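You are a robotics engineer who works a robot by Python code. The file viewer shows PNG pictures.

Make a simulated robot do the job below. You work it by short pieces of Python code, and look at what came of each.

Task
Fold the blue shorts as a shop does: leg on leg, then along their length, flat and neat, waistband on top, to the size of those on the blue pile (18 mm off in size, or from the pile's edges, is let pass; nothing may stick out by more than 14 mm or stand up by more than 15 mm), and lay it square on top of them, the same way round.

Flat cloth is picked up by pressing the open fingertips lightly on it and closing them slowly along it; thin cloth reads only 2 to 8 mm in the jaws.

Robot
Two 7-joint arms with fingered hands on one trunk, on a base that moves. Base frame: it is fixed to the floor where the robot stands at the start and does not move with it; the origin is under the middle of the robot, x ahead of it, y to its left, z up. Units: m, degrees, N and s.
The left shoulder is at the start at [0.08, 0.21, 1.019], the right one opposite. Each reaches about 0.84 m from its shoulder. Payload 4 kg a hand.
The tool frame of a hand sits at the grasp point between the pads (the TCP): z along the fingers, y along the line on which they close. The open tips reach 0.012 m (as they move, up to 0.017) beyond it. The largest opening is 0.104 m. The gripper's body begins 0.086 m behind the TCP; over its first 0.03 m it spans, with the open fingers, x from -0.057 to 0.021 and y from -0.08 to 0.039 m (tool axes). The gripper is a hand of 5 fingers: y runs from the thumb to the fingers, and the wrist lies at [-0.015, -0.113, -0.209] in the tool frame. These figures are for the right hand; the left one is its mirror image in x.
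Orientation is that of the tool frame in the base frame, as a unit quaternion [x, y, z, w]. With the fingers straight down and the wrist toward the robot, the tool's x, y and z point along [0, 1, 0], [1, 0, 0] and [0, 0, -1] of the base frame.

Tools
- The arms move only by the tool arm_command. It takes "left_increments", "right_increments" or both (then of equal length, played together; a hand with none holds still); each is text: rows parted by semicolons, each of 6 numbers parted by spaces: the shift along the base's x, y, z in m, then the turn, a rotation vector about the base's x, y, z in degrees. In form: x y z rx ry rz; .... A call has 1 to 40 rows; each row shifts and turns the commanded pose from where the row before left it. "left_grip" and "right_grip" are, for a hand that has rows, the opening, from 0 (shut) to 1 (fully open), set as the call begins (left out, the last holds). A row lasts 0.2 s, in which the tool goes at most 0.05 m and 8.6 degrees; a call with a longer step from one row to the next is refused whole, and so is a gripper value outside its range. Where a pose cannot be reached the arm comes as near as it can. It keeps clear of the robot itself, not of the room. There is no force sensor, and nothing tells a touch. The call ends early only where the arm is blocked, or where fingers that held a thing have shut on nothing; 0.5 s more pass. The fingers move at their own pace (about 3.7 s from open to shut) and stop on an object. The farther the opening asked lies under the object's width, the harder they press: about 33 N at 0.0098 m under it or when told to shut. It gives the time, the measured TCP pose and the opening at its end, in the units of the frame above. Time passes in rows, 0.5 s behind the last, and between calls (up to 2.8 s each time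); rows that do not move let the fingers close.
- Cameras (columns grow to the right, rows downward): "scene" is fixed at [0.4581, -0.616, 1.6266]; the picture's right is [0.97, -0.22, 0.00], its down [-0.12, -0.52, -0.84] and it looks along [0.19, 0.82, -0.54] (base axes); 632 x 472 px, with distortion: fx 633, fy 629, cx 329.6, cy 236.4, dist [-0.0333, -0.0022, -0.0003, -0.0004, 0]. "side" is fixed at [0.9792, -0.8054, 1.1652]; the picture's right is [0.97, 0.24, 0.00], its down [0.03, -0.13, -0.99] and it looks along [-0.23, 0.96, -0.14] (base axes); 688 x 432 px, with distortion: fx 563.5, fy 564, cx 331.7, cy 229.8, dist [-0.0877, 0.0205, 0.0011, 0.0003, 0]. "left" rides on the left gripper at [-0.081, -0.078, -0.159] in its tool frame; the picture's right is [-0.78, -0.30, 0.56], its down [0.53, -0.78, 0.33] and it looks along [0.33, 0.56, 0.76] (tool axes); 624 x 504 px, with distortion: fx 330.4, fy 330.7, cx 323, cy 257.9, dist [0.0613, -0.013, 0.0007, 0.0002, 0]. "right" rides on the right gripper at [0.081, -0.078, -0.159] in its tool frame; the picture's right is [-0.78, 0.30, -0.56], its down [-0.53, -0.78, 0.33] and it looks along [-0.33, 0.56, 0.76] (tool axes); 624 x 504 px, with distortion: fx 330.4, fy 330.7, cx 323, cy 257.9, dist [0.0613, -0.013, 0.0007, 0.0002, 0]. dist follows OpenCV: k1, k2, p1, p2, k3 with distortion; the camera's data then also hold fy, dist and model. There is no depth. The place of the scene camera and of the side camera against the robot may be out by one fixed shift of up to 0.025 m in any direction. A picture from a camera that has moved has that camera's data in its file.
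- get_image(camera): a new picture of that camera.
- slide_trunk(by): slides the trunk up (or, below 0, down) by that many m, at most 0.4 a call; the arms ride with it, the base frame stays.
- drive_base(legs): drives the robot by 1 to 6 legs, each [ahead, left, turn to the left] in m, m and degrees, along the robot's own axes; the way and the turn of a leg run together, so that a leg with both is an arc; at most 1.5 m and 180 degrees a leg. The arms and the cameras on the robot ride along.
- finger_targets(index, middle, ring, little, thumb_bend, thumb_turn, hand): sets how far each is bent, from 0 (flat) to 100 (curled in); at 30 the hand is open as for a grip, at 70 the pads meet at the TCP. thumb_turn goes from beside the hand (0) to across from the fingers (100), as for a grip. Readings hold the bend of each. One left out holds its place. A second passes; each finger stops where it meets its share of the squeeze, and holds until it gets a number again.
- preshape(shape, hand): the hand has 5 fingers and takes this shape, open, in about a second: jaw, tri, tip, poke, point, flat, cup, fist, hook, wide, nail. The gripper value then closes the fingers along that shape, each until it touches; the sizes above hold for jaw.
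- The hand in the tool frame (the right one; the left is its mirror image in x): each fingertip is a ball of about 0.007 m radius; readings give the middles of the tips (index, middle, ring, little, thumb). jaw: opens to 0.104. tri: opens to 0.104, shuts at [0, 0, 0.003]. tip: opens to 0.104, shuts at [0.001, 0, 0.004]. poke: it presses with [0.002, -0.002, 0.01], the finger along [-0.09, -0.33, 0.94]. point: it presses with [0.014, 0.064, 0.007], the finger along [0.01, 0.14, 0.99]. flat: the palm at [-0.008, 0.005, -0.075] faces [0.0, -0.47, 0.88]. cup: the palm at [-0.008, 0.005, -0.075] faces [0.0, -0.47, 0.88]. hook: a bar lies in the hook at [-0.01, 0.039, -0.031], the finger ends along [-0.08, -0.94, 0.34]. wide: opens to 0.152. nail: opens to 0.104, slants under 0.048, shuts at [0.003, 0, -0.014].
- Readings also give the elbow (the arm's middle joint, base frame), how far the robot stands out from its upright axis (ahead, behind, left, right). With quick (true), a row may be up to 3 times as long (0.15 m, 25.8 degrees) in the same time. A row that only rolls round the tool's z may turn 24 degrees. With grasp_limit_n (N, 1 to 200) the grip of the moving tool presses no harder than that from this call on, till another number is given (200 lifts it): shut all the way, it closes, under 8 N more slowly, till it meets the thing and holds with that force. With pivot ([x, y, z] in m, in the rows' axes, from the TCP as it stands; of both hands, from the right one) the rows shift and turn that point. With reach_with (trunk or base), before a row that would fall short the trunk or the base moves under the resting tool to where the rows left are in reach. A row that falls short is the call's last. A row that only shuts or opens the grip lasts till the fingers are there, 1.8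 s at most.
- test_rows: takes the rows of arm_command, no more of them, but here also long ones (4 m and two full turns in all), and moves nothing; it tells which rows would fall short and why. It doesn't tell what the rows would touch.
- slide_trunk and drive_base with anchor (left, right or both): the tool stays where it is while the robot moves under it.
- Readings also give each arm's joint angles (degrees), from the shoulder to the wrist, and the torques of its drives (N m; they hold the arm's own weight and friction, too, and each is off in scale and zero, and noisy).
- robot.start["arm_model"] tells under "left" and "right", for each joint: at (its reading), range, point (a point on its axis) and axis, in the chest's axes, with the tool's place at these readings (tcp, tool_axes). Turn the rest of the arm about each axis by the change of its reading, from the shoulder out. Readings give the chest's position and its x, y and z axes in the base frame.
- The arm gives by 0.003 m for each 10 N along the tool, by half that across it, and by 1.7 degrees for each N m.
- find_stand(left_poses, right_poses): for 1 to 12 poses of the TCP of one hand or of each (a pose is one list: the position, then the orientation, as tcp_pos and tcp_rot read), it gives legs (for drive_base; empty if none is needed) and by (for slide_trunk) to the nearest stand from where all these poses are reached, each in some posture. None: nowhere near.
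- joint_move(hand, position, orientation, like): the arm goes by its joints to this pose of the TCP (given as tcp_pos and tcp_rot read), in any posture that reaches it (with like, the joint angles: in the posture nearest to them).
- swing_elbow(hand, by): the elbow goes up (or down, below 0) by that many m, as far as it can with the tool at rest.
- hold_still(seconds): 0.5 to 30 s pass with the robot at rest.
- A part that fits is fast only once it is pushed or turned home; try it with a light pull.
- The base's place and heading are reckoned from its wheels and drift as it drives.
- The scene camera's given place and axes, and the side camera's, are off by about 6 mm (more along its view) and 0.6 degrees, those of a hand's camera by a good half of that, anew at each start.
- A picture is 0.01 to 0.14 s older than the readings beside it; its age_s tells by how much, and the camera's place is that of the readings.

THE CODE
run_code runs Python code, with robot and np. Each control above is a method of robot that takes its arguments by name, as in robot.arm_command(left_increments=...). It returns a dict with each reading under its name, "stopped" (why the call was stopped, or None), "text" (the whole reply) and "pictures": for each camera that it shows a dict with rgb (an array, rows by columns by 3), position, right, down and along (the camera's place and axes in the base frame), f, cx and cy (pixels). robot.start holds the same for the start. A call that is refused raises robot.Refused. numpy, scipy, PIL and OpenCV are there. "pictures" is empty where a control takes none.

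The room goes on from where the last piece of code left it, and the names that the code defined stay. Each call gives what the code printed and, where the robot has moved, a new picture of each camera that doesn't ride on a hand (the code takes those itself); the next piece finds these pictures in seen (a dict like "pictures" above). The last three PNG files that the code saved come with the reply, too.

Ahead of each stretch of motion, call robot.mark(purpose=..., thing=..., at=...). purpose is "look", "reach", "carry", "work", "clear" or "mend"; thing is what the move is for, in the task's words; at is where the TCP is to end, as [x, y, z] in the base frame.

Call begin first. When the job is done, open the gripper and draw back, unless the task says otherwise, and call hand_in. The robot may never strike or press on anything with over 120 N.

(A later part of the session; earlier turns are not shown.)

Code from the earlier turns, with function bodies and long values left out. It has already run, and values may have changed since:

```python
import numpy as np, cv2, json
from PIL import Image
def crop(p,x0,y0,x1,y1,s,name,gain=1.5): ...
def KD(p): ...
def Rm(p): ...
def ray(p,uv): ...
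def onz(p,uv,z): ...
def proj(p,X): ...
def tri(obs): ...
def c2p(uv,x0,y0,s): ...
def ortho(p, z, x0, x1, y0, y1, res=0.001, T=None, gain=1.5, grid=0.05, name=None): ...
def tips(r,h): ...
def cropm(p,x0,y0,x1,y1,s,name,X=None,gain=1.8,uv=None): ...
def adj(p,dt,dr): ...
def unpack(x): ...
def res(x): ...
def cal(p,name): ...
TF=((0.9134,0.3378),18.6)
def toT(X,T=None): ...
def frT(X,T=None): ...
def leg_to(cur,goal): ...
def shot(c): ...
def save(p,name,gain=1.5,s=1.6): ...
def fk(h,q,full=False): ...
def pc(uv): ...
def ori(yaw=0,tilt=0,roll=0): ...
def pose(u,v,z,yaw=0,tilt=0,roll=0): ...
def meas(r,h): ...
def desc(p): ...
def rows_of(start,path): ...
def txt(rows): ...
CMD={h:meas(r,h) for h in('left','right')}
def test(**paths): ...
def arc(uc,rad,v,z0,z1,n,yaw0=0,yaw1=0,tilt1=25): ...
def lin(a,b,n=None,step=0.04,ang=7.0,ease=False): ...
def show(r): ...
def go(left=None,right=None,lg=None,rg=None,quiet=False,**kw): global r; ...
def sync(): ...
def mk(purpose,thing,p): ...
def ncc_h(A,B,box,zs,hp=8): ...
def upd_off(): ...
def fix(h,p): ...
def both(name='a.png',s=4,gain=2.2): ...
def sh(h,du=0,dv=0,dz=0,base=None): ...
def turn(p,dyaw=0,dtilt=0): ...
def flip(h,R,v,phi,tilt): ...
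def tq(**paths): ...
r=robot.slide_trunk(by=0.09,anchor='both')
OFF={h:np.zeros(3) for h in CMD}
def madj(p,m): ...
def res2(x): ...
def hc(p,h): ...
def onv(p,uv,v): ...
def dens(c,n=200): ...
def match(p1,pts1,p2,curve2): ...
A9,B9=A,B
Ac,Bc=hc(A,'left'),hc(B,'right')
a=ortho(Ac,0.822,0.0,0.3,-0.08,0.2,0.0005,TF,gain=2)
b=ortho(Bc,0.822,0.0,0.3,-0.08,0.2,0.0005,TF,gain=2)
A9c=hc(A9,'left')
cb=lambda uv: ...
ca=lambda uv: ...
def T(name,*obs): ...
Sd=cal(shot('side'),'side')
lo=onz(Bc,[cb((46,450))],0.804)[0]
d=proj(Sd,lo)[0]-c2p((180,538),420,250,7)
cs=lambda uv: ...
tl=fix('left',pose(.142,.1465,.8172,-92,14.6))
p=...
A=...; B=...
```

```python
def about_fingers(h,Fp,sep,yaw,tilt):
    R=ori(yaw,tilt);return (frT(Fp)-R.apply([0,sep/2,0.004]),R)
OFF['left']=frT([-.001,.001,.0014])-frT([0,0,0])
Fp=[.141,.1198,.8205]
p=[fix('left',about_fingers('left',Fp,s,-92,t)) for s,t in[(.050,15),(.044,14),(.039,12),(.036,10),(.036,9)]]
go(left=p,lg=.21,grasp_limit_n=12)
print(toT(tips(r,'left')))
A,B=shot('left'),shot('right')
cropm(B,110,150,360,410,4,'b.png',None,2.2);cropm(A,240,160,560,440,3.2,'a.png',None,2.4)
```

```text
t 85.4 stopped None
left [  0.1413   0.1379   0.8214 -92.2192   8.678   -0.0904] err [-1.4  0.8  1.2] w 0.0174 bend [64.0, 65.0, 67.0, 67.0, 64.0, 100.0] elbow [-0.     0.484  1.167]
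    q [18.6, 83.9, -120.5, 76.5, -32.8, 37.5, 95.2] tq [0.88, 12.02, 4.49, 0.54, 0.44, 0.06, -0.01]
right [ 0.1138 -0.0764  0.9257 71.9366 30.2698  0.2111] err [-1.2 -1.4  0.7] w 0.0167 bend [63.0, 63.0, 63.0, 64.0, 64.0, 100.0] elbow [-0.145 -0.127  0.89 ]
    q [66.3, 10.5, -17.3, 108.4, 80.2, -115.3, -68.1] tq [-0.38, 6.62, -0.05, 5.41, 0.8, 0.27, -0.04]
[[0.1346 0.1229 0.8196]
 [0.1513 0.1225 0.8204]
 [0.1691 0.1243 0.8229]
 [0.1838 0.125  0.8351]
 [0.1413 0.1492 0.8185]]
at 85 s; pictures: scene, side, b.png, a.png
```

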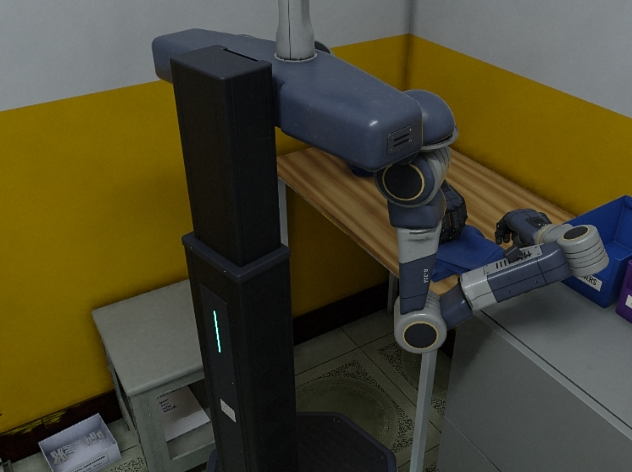

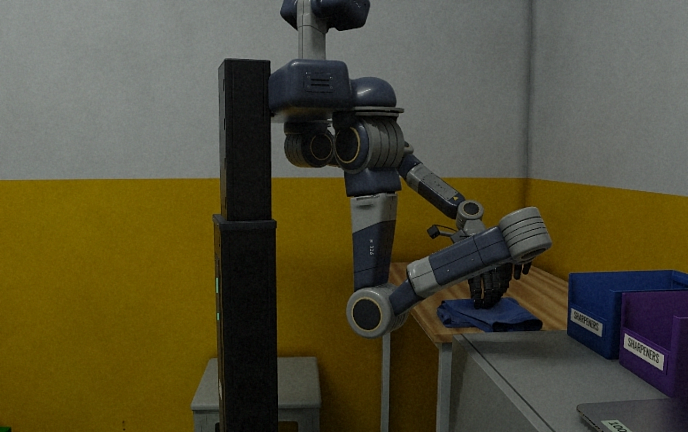

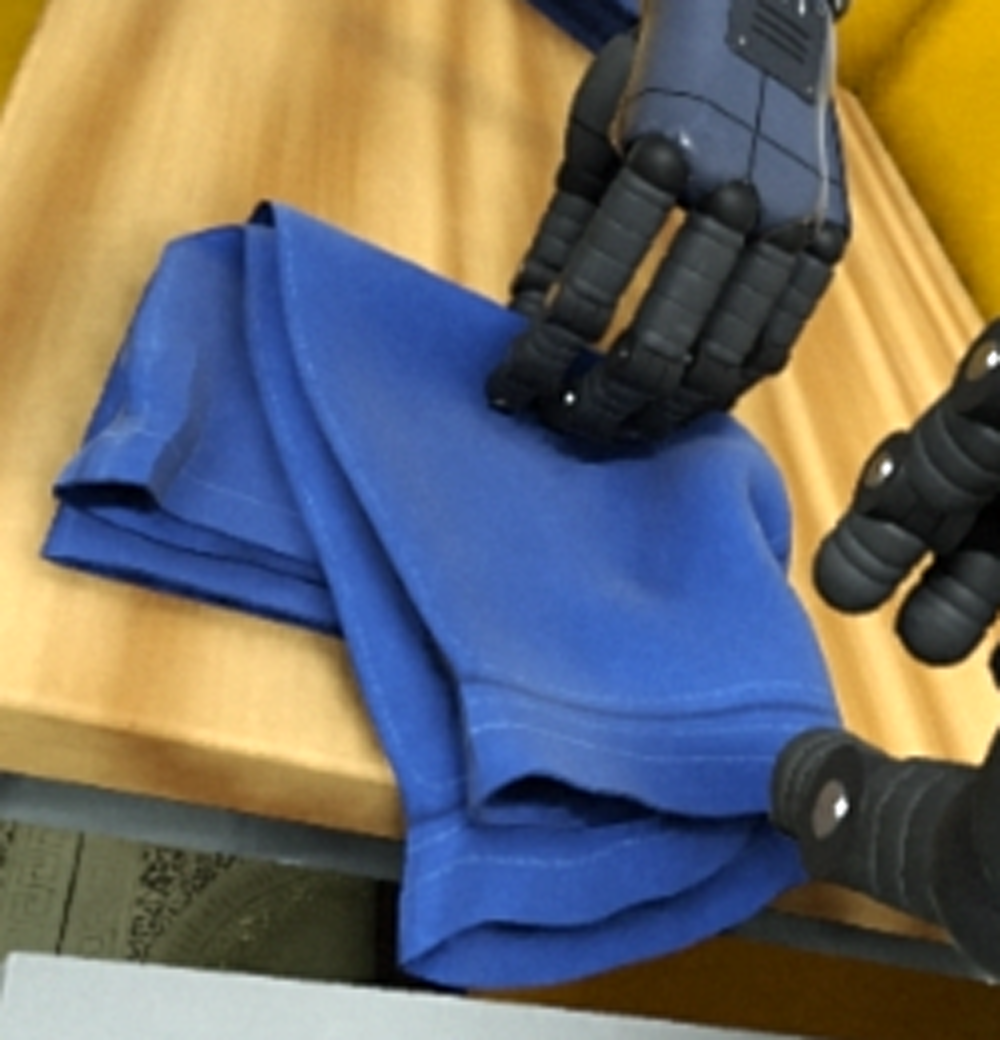

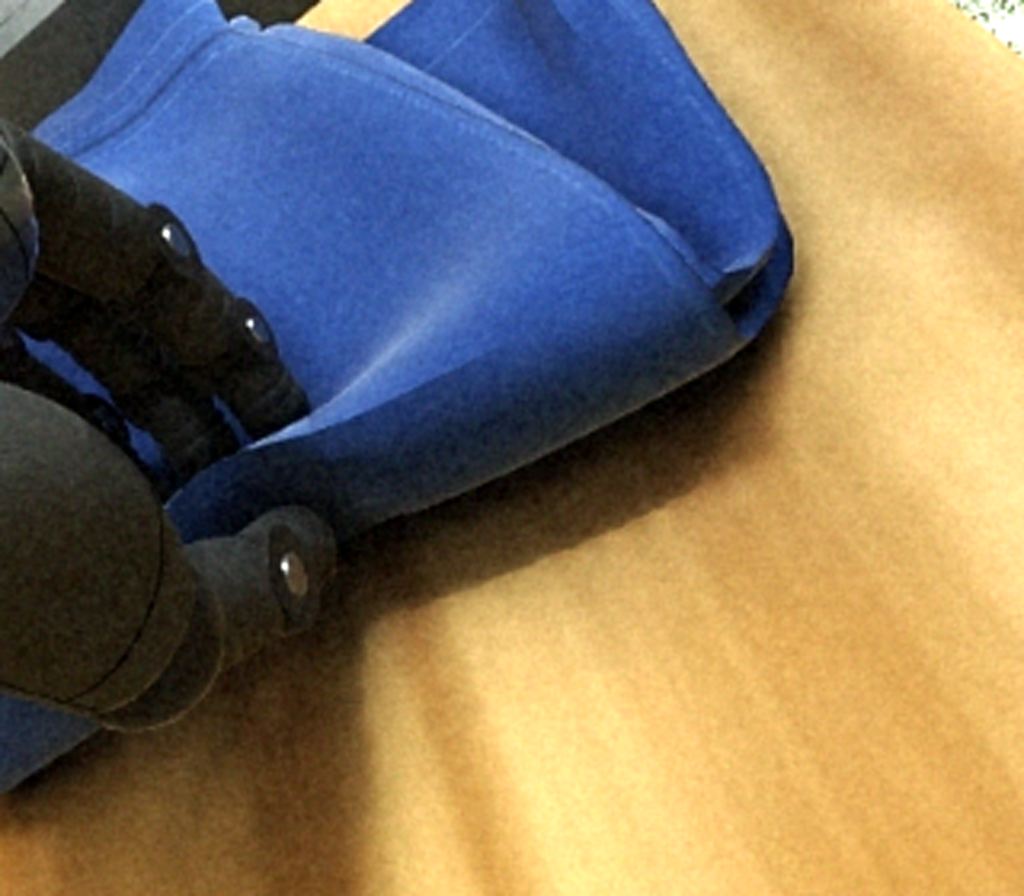

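```python
Fp=[.141,.121,.816]
p=[fix('left',about_fingers('left',[.141,.1205,z],s,-92,t)) for z,s,t in[(.8175,.036,12),(.8155,.034,14),(.815,.031,14)]]
go(left=p,quiet=True)
print(desc(meas(r,'left')),(toT(meas(r,'left')[0])-toT(CMD['left'][0]))*1000,toT(tips(r,'left')))
p=[sh('left',dv=-.0012*i) for i in range(1,4)]+[sh('left',dv=-.0036)]*3
go(left=p,lg=0,grasp_limit_n=15)
print(toT(tips(r,'left')))
A,B=shot('left'),shot('right')
cropm(B,110,150,360,410,4,'b.png',None,2.2);cropm(A,240,160,560,440,3.2,'a.png',None,2.4)
```

```text
[  0.1417   0.1367   0.8165 -92.3712  14.015   -0.143 ] [-0.842   1.2428  2.7686] [[0.1352 0.1223 0.816 ]
 [0.1518 0.1224 0.8172]
 [0.169  0.1252 0.8181]
 [0.1839 0.1278 0.8308]
 [0.1419 0.1501 0.8098]]
t 87.7 stopped None
left [  0.1421   0.133    0.8165 -92.3712  14.015   -0.143 ] err [-0.5  1.1  2.8] w 0.0088 bend [68.0, 68.0, 70.0, 70.0, 67.0, 100.0] elbow [-0.01   0.492  1.138]
    q [21.0, 78.6, -117.4, 73.9, -31.4, 40.1, 89.3] tq [0.13, 10.77, 3.59, 1.0, 0.26, -0.07, -0.02]
right [ 0.1137 -0.0761  0.9258 71.9367 30.1591  0.2116] err [-1.3 -1.1  0.8] w 0.0167 bend [63.0, 63.0, 63.0, 64.0, 64.0, 100.0] elbow [-0.145 -0.127  0.89 ]
    q [66.3, 10.5, -17.3, 108.4, 80.2, -115.3, -68.1] tq [0.21, 6.61, -0.02, 5.27, 0.89, 0.25, 0.02]
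[[0.1352 0.1218 0.8155]
 [0.1524 0.121  0.8169]
 [0.1701 0.1234 0.8177]
 [0.185  0.1251 0.8298]
 [0.141  0.1426 0.8121]]
at 88 s; pictures: scene, side, b.png, a.png
```

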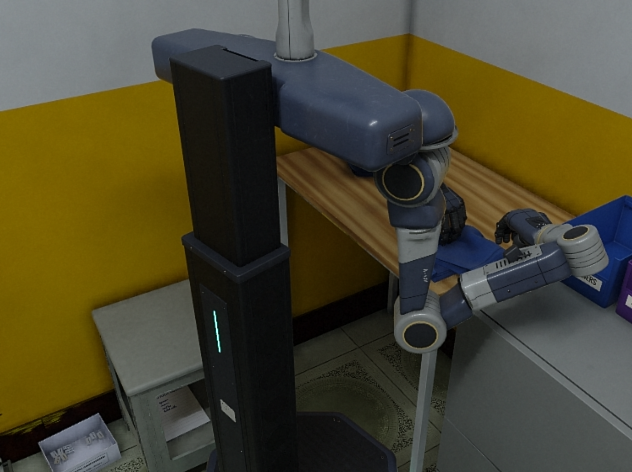

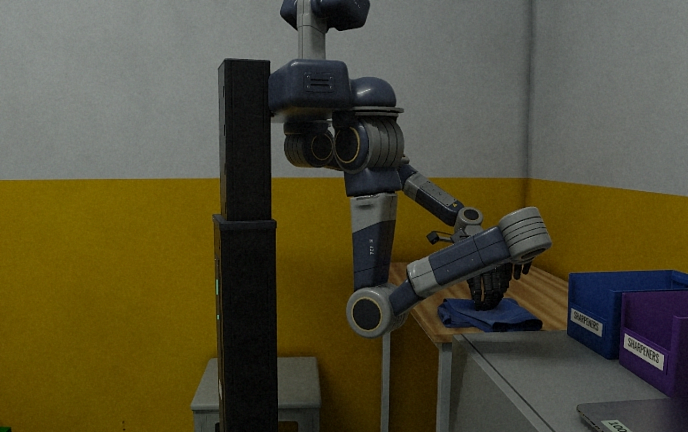

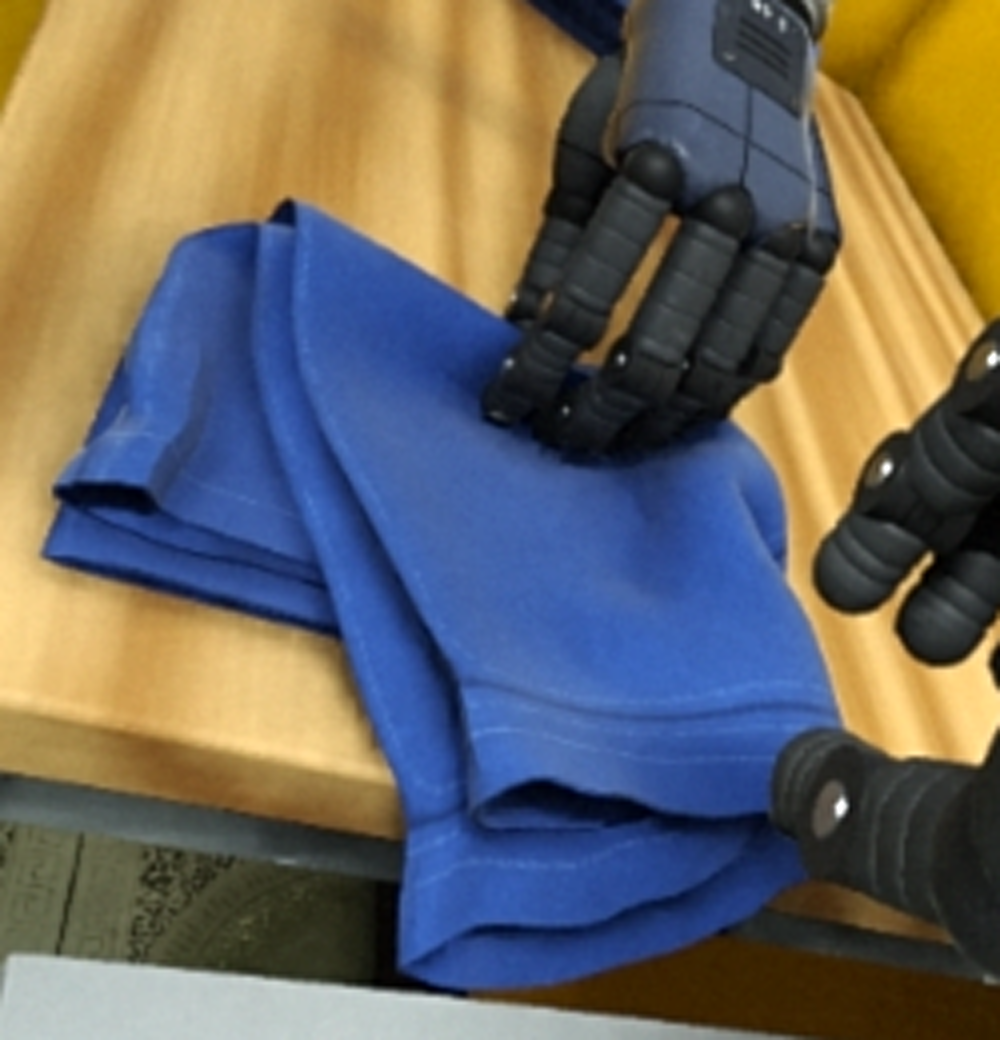

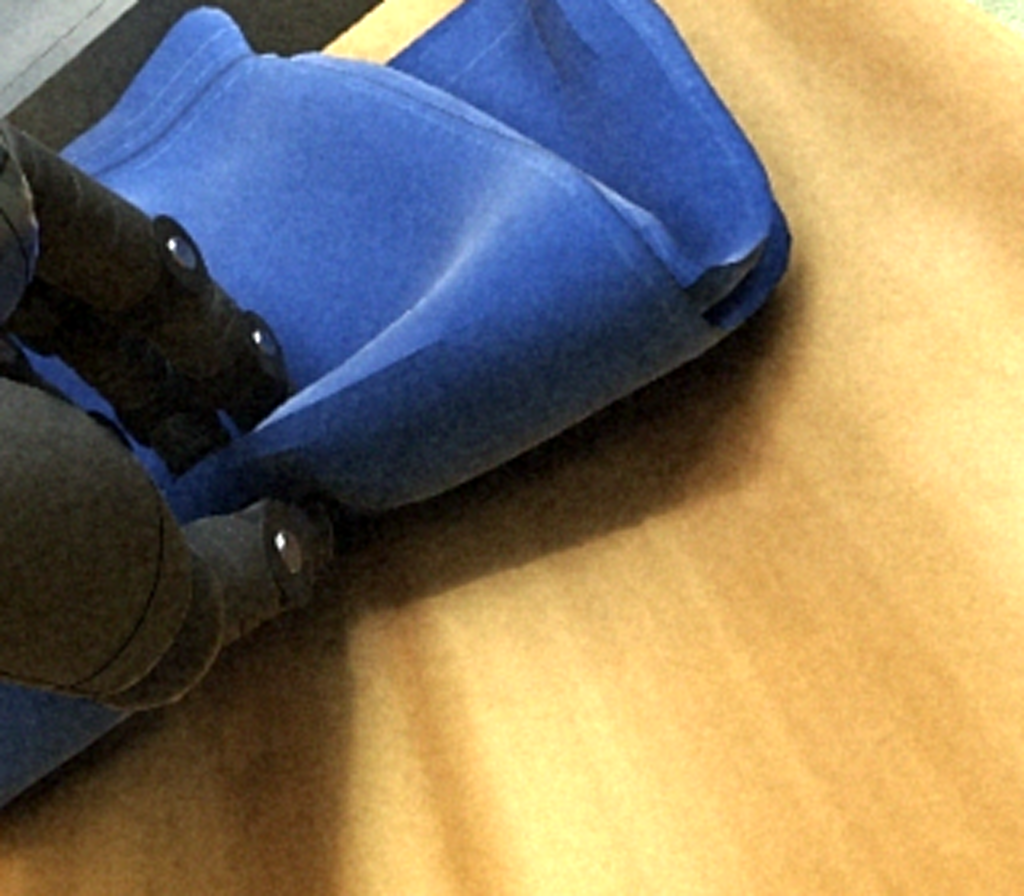

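```python
W=[(.134,.821,15),(.137,.828,17),(.143,.835,20),(.153,.841,23),(.167,.845,26),(.183,.848,28),(.198,.850,30),(.210,.851,30),(.217,.852,30)]
p=[fix('left',pose(.142,v,z,-92,t)) for v,z,t in W]
mk('carry','folded blue shorts',pose(.225,.61,.865))
if tq(left=p):
    go(left=p)
    A,B=shot('left'),shot('right')
    cropm(B,130,110,340,350,4.4,'b.png',None,2.2);cropm(A,240,130,560,440,3.2,'a.png',None,2.4)
    cropm(cal(shot('side'),'side'),420,250,560,340,7,'c.png',None,2.2)
```

```text
every row is in reach
t 90.5 stopped None
left [  0.1425   0.2164   0.8518 -92.3869  29.7115  -0.1384] err [-0.5  0.4  1.2] w 0.0084 bend [67.0, 68.0, 70.0, 70.0, 67.0, 100.0] elbow [-0.078  0.547  1.101]
    q [37.8, 71.7, -110.1, 68.3, -25.2, 61.7, 73.3] tq [0.41, 12.15, 4.99, 1.57, 1.08, 0.35, 0.06]
right [ 0.1137 -0.0759  0.9258 71.9367 30.1591  0.2116] err [-1.3 -0.9  0.8] w 0.0167 bend [63.0, 63.0, 63.0, 64.0, 64.0, 100.0] elbow [-0.145 -0.127  0.89 ]
    q [66.3, 10.5, -17.3, 108.4, 80.2, -115.3, -68.1] tq [0.08, 6.78, 0.17, 5.48, 0.89, 0.25, -0.1]
at 91 s; pictures: scene, side, b.png, a.png, c.png
```

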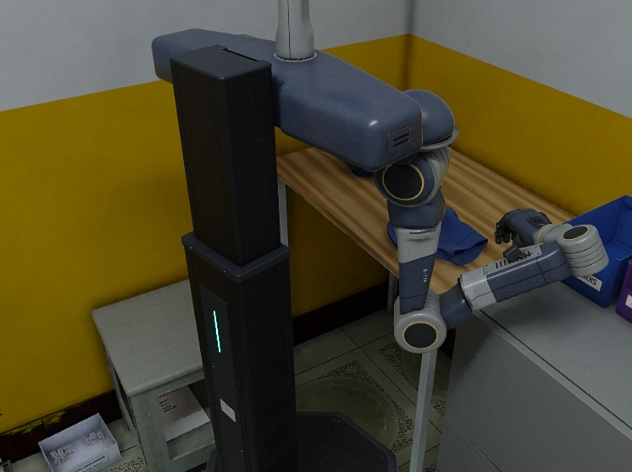

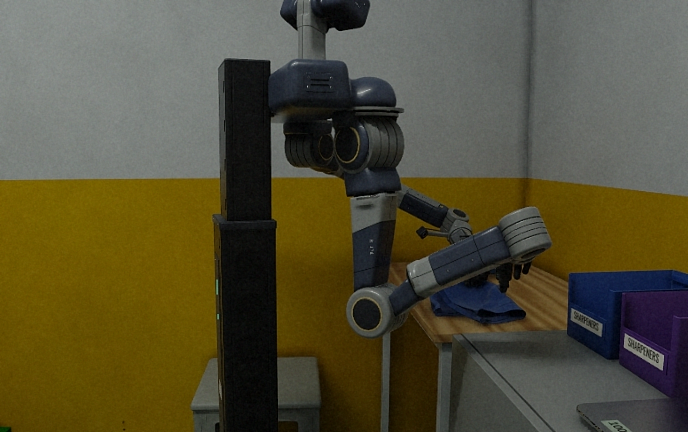

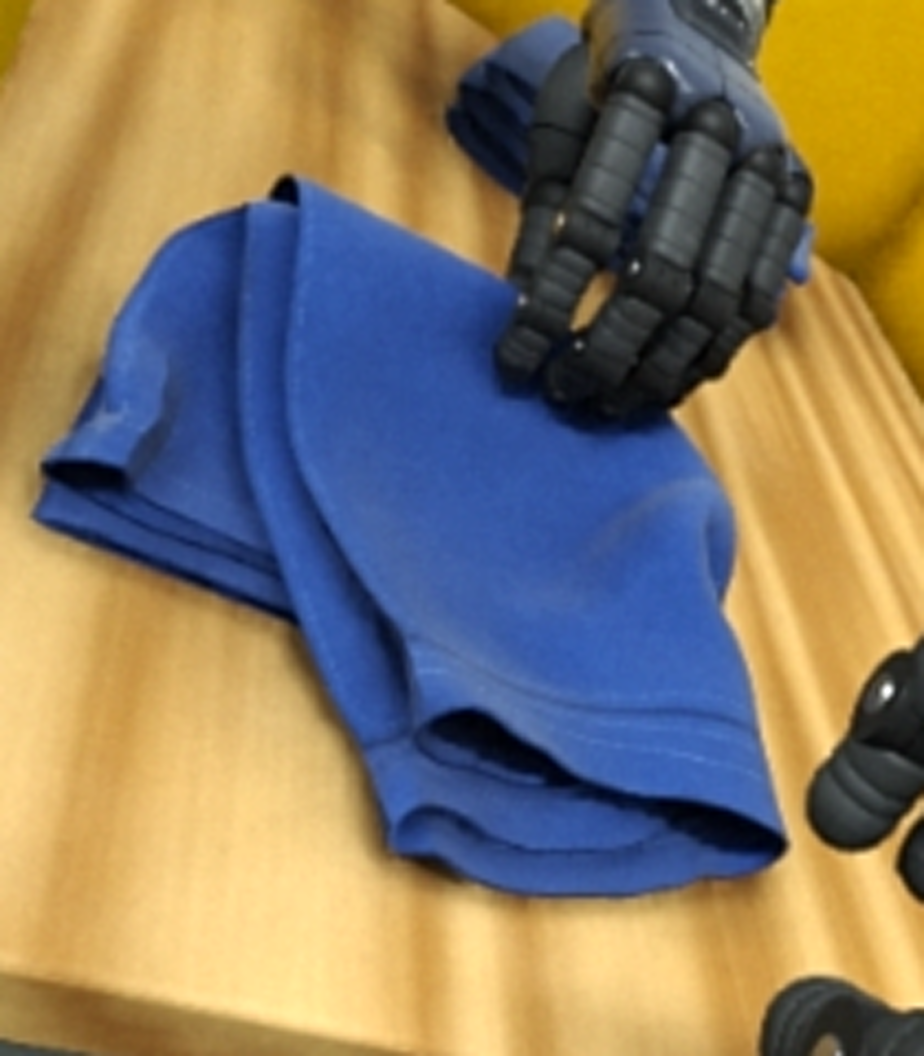

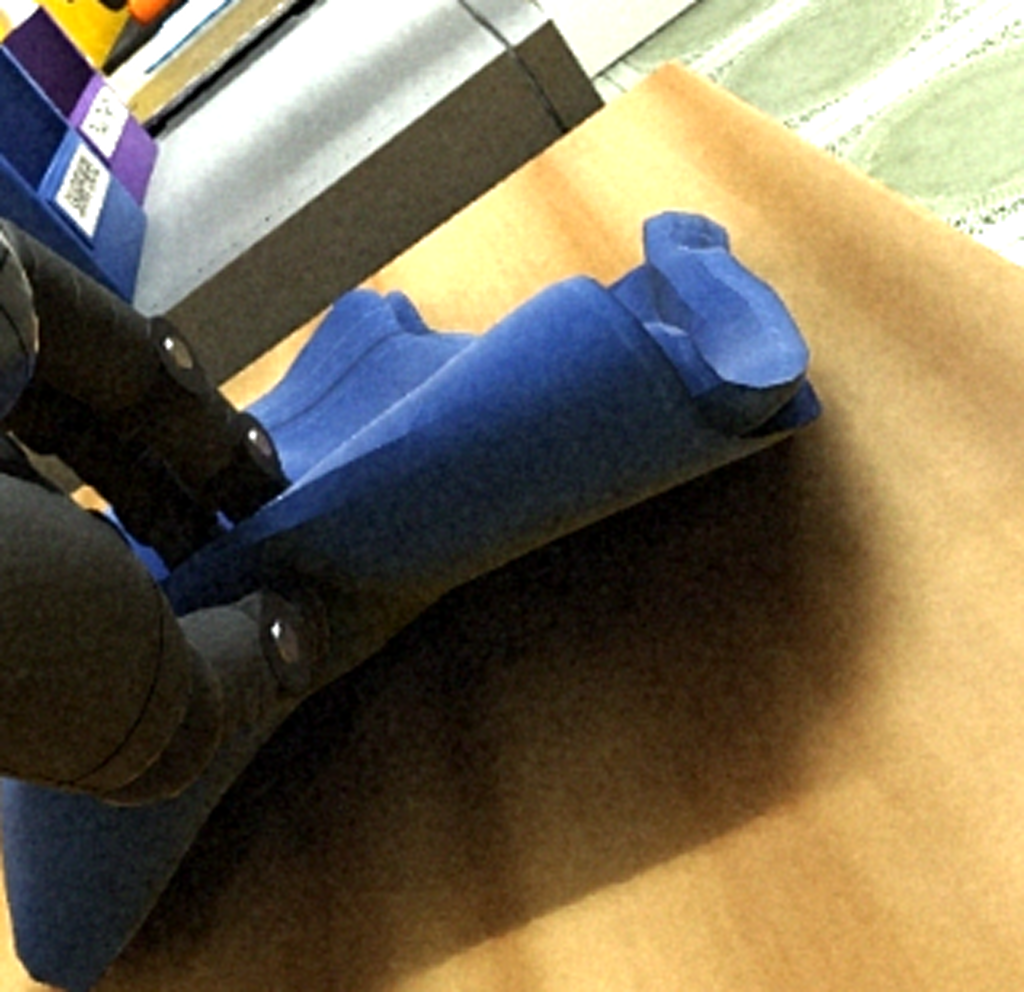

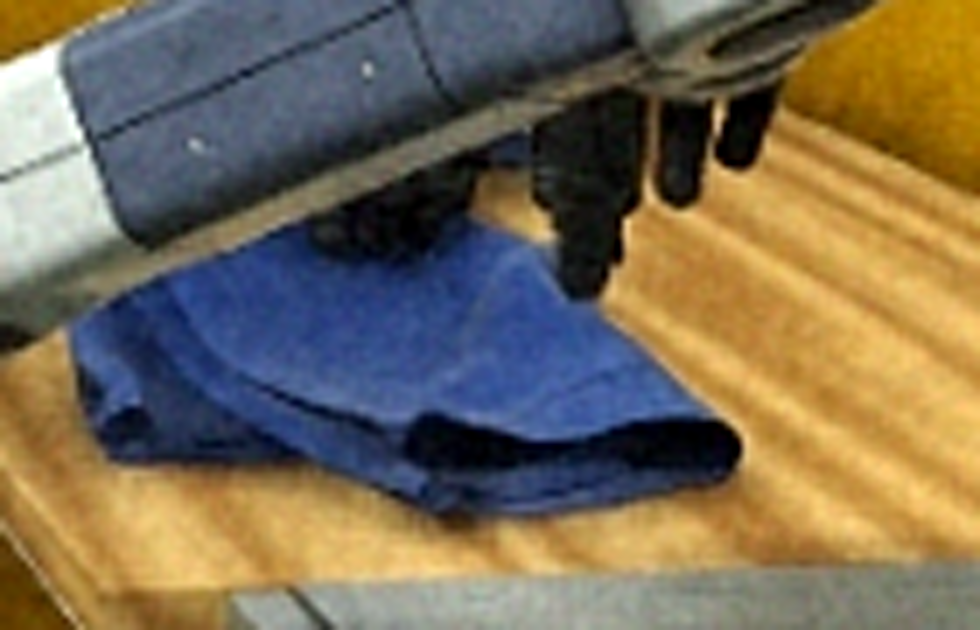

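```python
Ac,Bc=hc(A,'left'),hc(B,'right');A11,B11=A,B
Sd=cal(shot('side'),'side');cs=lambda uv:np.array(c2p(uv,420,250,7))+d
cb=lambda uv:c2p(uv,130,110,4.4);ca=lambda uv:c2p(uv,240,130,3.2)
T('top wo',(Bc,cb((413,738))),(Ac,ca((386,300))))
T('top wo',(Bc,cb((413,738))),(Sd,cs((405,438))))
T('inner wo',(Bc,cb((390,845))),(Ac,ca((412,303))))
T('inner wo',(Bc,cb((390,845))),(Sd,cs((420,503))))
T('centre',(Bc,cb((787,848))),(Sd,cs((742,452))))
print('inner bottom edge',toT(onz(Bc,[cb(q) for q in[(400,853),(480,886),(560,896),(680,882),(750,872)]],0.803)))
print('inner front edge',toT(onz(Bc,[cb(q) for q in[(470,828),(530,851),(620,850),(670,832)]],0.806)))
T('hem low',(Bc,cb((32,517))),(Sd,cs((112,460))))
cropm(cal(shot('scene'),'scene'),425,200,505,280,10,'a.png',None,2.6)
```

```text
top wo [0.1154 0.0655 0.8182] [0.0001 0.0001]
top wo [0.1119 0.057  0.8251] [0.0008 0.0008]
inner wo [0.1145 0.0443 0.8036] [0.0021 0.0021]
inner wo [0.1125 0.0384 0.8099] [0.0006 0.0006]
centre [0.2364 0.0803 0.8119] [0.0015 0.0015]
inner bottom edge [[0.1196 0.0442 0.803 ]
 [0.1397 0.0411 0.803 ]
 [0.1621 0.0453 0.803 ]
 [0.2025 0.0635 0.803 ]
 [0.2304 0.0768 0.803 ]]
inner front edge [[0.1365 0.0557 0.806 ]
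 [0.1528 0.0542 0.806 ]
 [0.1812 0.0648 0.806 ]
 [0.2002 0.0784 0.806 ]]
hem low [0.0343 0.1163 0.8022] [0.0005 0.0005]
at 91 s; pictures: a.png
```

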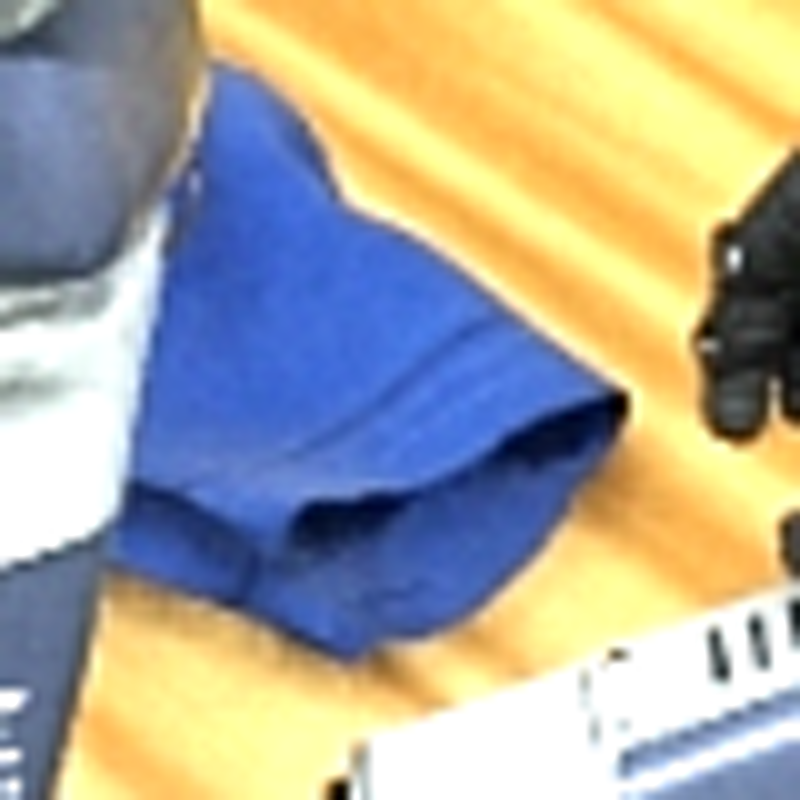

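```python
pl=[fix('left',pose(.142,v,z,-92,t)) for v,z,t in[(.220,.848,29),(.224,.841,28),(.228,.834,27),(.231,.828,26),(.233,.824,25)]]
OFF['right']=frT([-.001,-.001,.001])-frT([0,0,0])
print(desc(pose(.225,.17,.885,90,0,15)),toT(pose(.225,.17,.885,90,0,15)[0]+pose(.225,.17,.885,90,0,15)[1].apply([0,0,-.1])))
for roll in(15,):
    tr=pose(.228,.165,.885,90,0,roll)
    pr=lin(CMD['right'],tr,11,ease=True)
    pr2=pr+[pose(.226,.185,.82,90,0,roll),pose(.226,.172,.82,90,0,roll)]
    tq(left=pl+[pl[-1]]*(len(pr2)-len(pl)),right=pr2)
```

```text
[ 0.225  0.17   0.885 90.    -0.    15.   ] [0.2509 0.17   0.9816]
every row is in reach
at 91 s; pictures: scene, side
```

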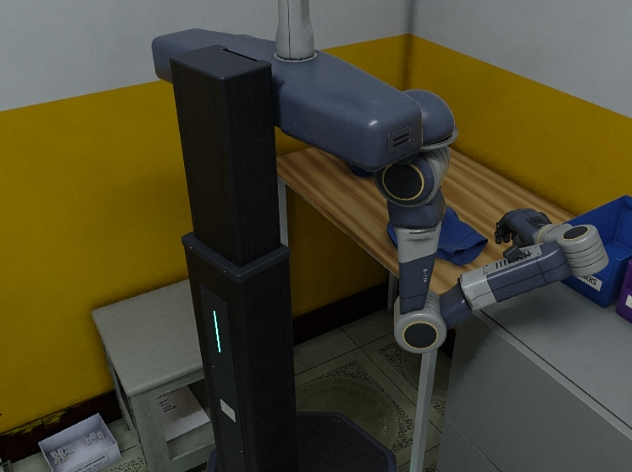

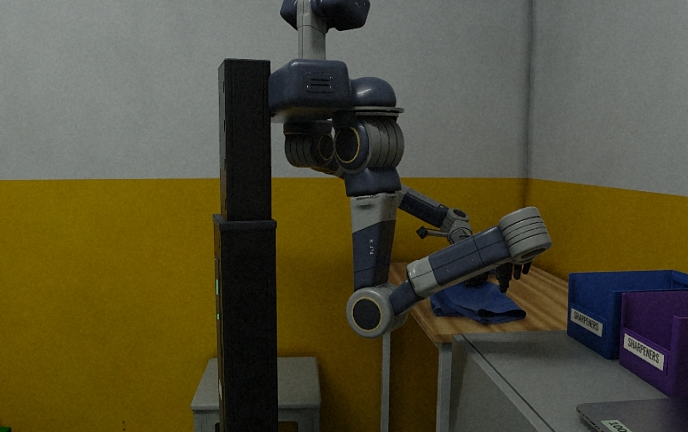

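```python
tr=pose(.228,.150,.885,90,0,12)
pr=lin(CMD['right'],tr,11,ease=True)
mk('mend','folded blue shorts: straighten the centre edge',tr)
go(left=pl,right=pr,rg=.72)
A,B=shot('left'),shot('right');A12,B12=A,B
Ac,Bc=hc(A,'left'),hc(B,'right')
save(B,'b.png',2.2)
ortho(Bc,0.822,0.0,0.3,0.0,0.3,0.0004,TF,gain=2.4,name='a.png')
cropm(cal(shot('side'),'side'),420,250,560,340,7,'c.png',None,2.2)
```

```text
t 93.8 stopped None
left [  0.1426   0.2325   0.8243 -92.2563  25.0014   0.1475] err [-0.4  0.5  1.7] w 0.0081 bend [67.0, 68.0, 70.0, 70.0, 67.0, 100.0] elbow [-0.076  0.546  1.102]
    q [37.5, 71.8, -112.6, 67.0, -27.8, 60.0, 72.8] tq [0.71, 11.79, 4.52, 1.49, 0.85, 0.34, 0.03]
right [ 0.2266  0.1479  0.8853 90.1187  0.3385 11.9318] err [-1.4 -2.1  0.3] w 0.0761 bend [42.0, 41.0, 42.0, 42.0, 41.0, 99.0] elbow [ 0.052 -0.127  0.978]
    q [17.3, 48.5, -38.8, 69.2, 66.4, -93.4, -46.2] tq [0.03, 15.01, 2.16, 6.47, 0.65, 0.22, -0.18]
at 94 s; pictures: scene, side, b.png, a.png, c.png
```

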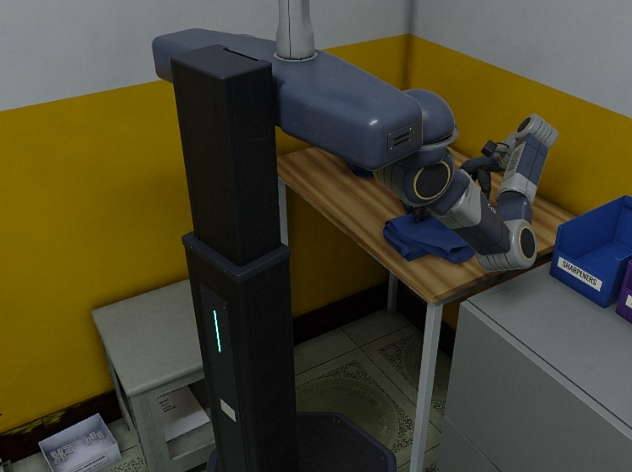

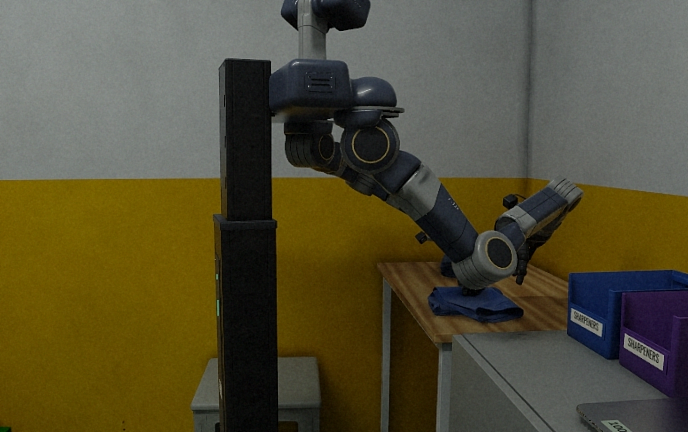

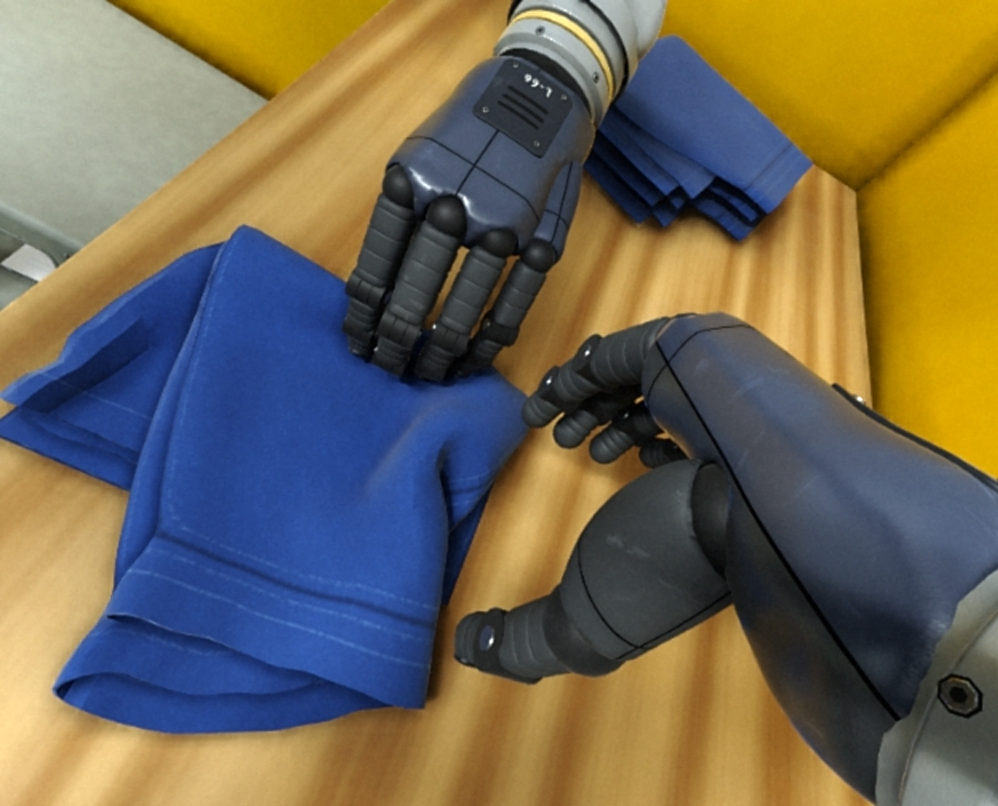

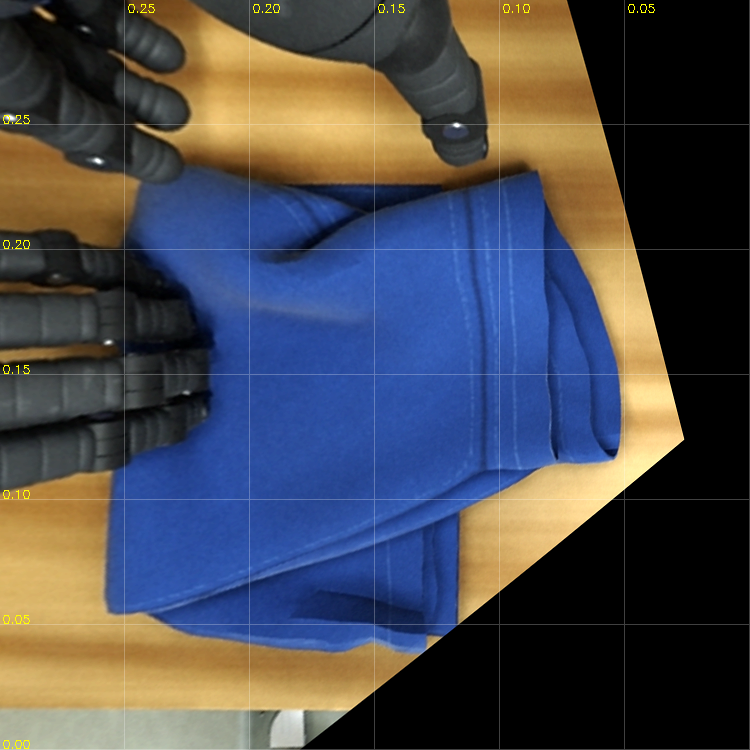

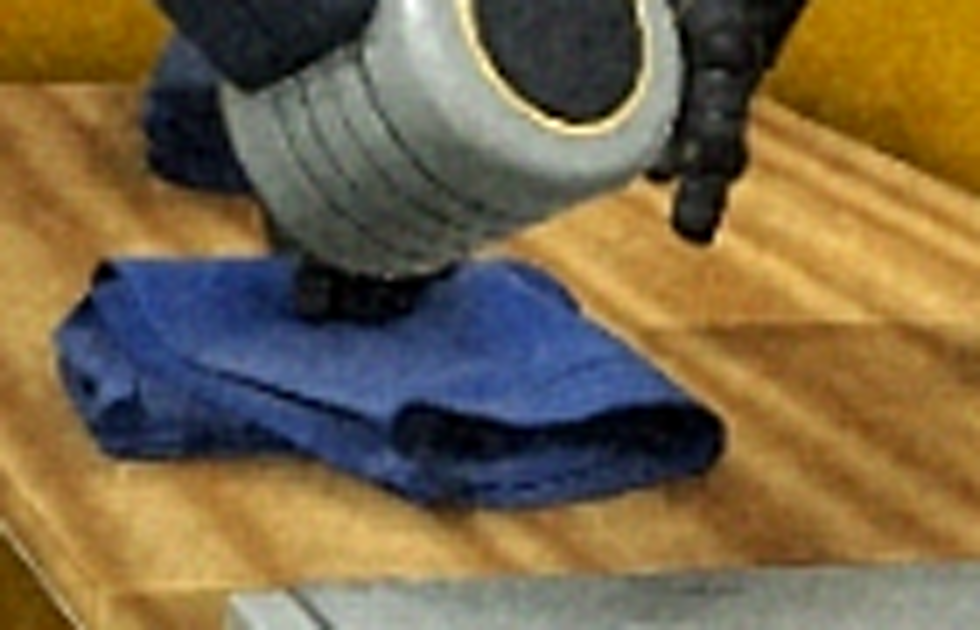

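```python
REL0=desc(meas(r,'left'))
pl=[fix('left',pose(.142,v,z,-92,25)) for v,z in[(.234,.8245),(.236,.826),(.239,.828),(.243,.830),(.248,.832),(.254,.834),(.260,.837),(.265,.841),(.268,.846),(.270,.850)]]
upd=frT([-.001,-.002,.0005])-frT([0,0,0]);OFF['right']=upd
tr=fix('right',pose(.045,.140,.868,90,8,0))
pr=lin(CMD['right'],pose(.14,.125,.888,90,4,6),5)+lin(pose(.14,.125,.888,90,4,6),tr,5)
mk('mend','folded blue shorts: even out the two halves',tr)
if tq(left=pl,right=pr):
    go(left=pl,right=pr,lg=.385,rg=.28)
    A,B=shot('left'),shot('right');A13,B13=A,B
    Ac,Bc=hc(A,'left'),hc(B,'right')
    save(B,'b.png',2.2);save(A,'a.png',2.2)
    cropm(cal(shot('scene'),'scene'),370,190,500,290,8,'c.png',None,2.2)
```

```text
every row is in reach
t 96.3 stopped None
left [  0.142    0.2701   0.8499 -92.2563  25.0014   0.1475] err [-1.   1.1  1.3] w 0.0414 bend [54.0, 55.0, 55.0, 55.0, 53.0, 100.0] elbow [-0.09   0.561  1.12 ]
    q [41.5, 75.3, -111.8, 67.2, -26.9, 65.3, 73.0] tq [-0.08, 11.58, 4.68, 1.06, 1.02, 0.48, -0.02]
right [ 0.0448  0.1406  0.8683 90.2212  7.8827 -0.144 ] err [-1.2 -1.4  0.8] w 0.0286 bend [59.0, 59.0, 59.0, 58.0, 60.0, 100.0] elbow [-0.164 -0.109  0.889]
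    q [34.4, 3.1, -46.7, 119.0, 42.4, -95.8, -51.1] tq [0.16, 3.56, 0.1, 6.53, 0.6, 0.33, -0.14]
at 96 s; pictures: scene, side, b.png, a.png, c.png
```

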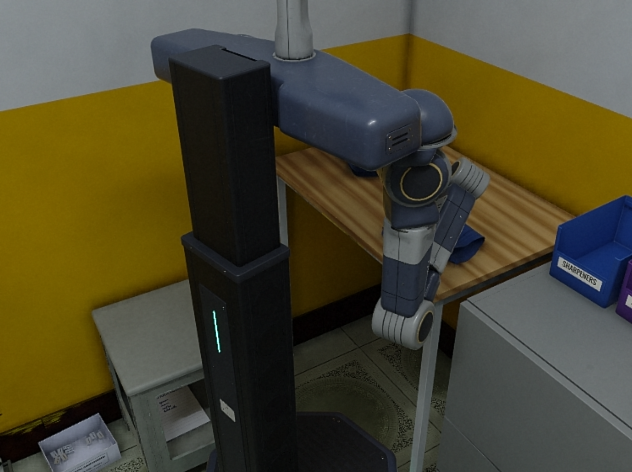

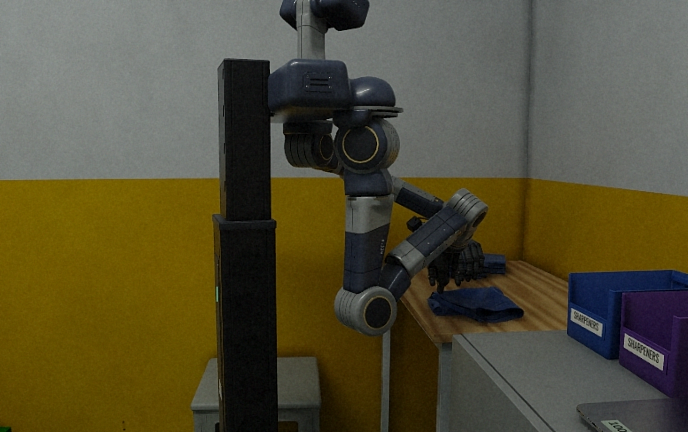

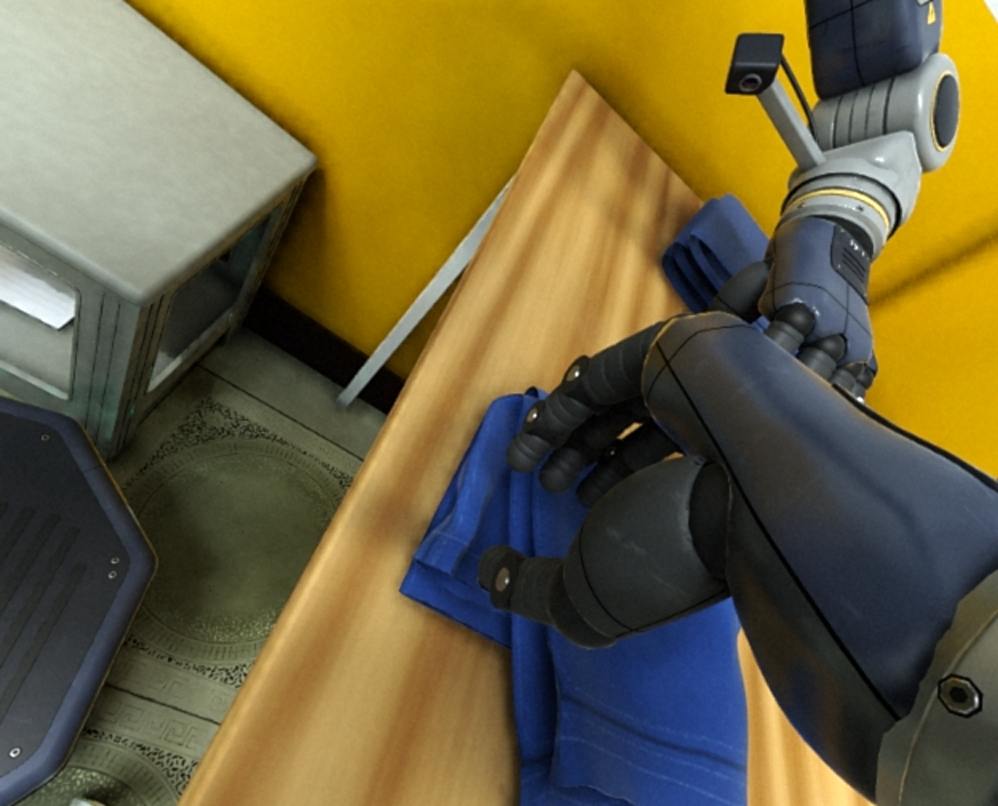

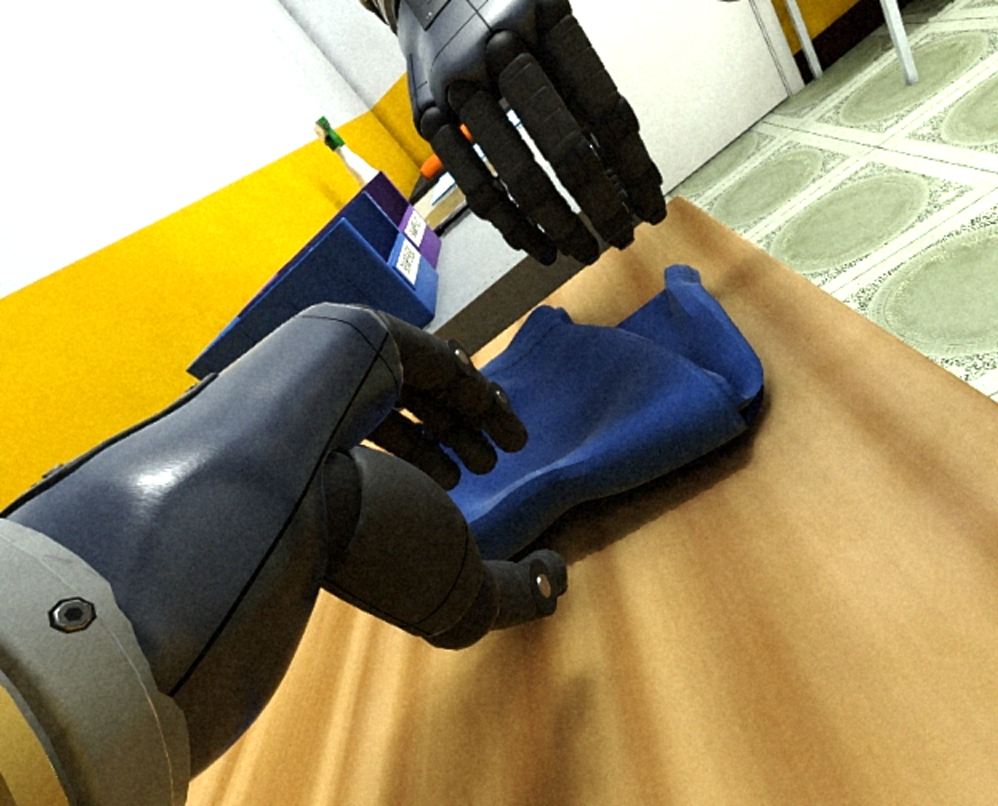

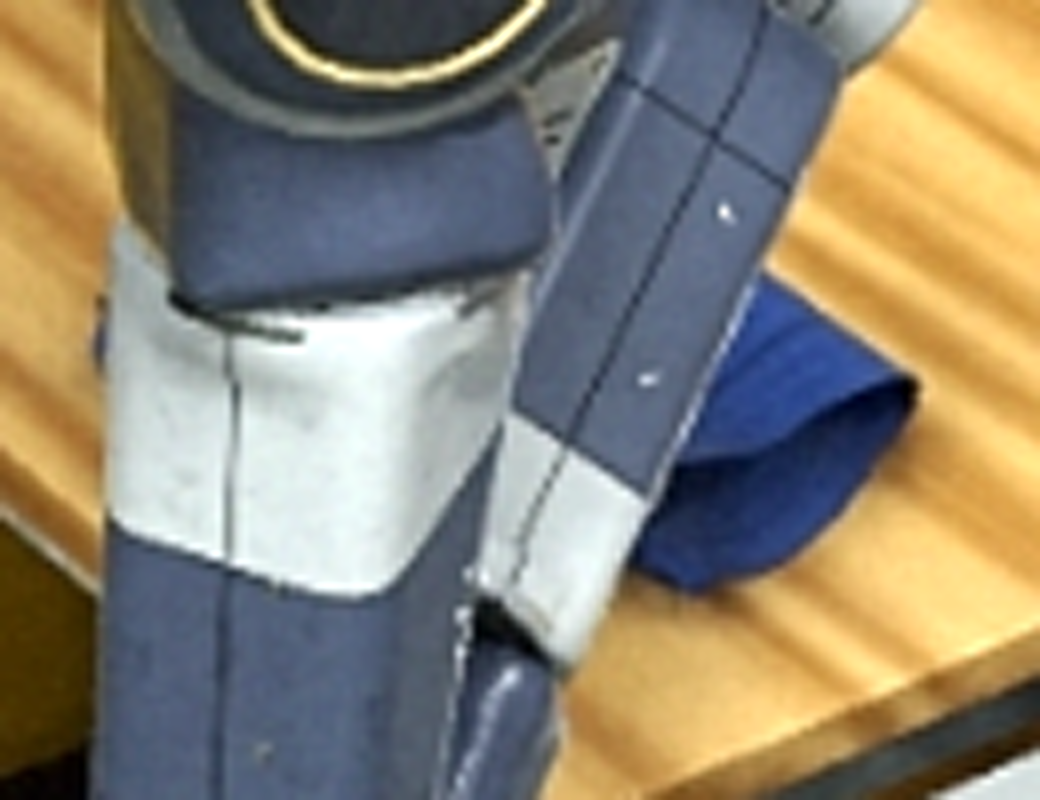

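```python
cropm(B,240,230,360,420,5.5,'b.png',None,2.6);cropm(A,280,150,490,360,5,'a.png',None,2.6)
```

```text
at 96 s; pictures: b.png, a.png
```

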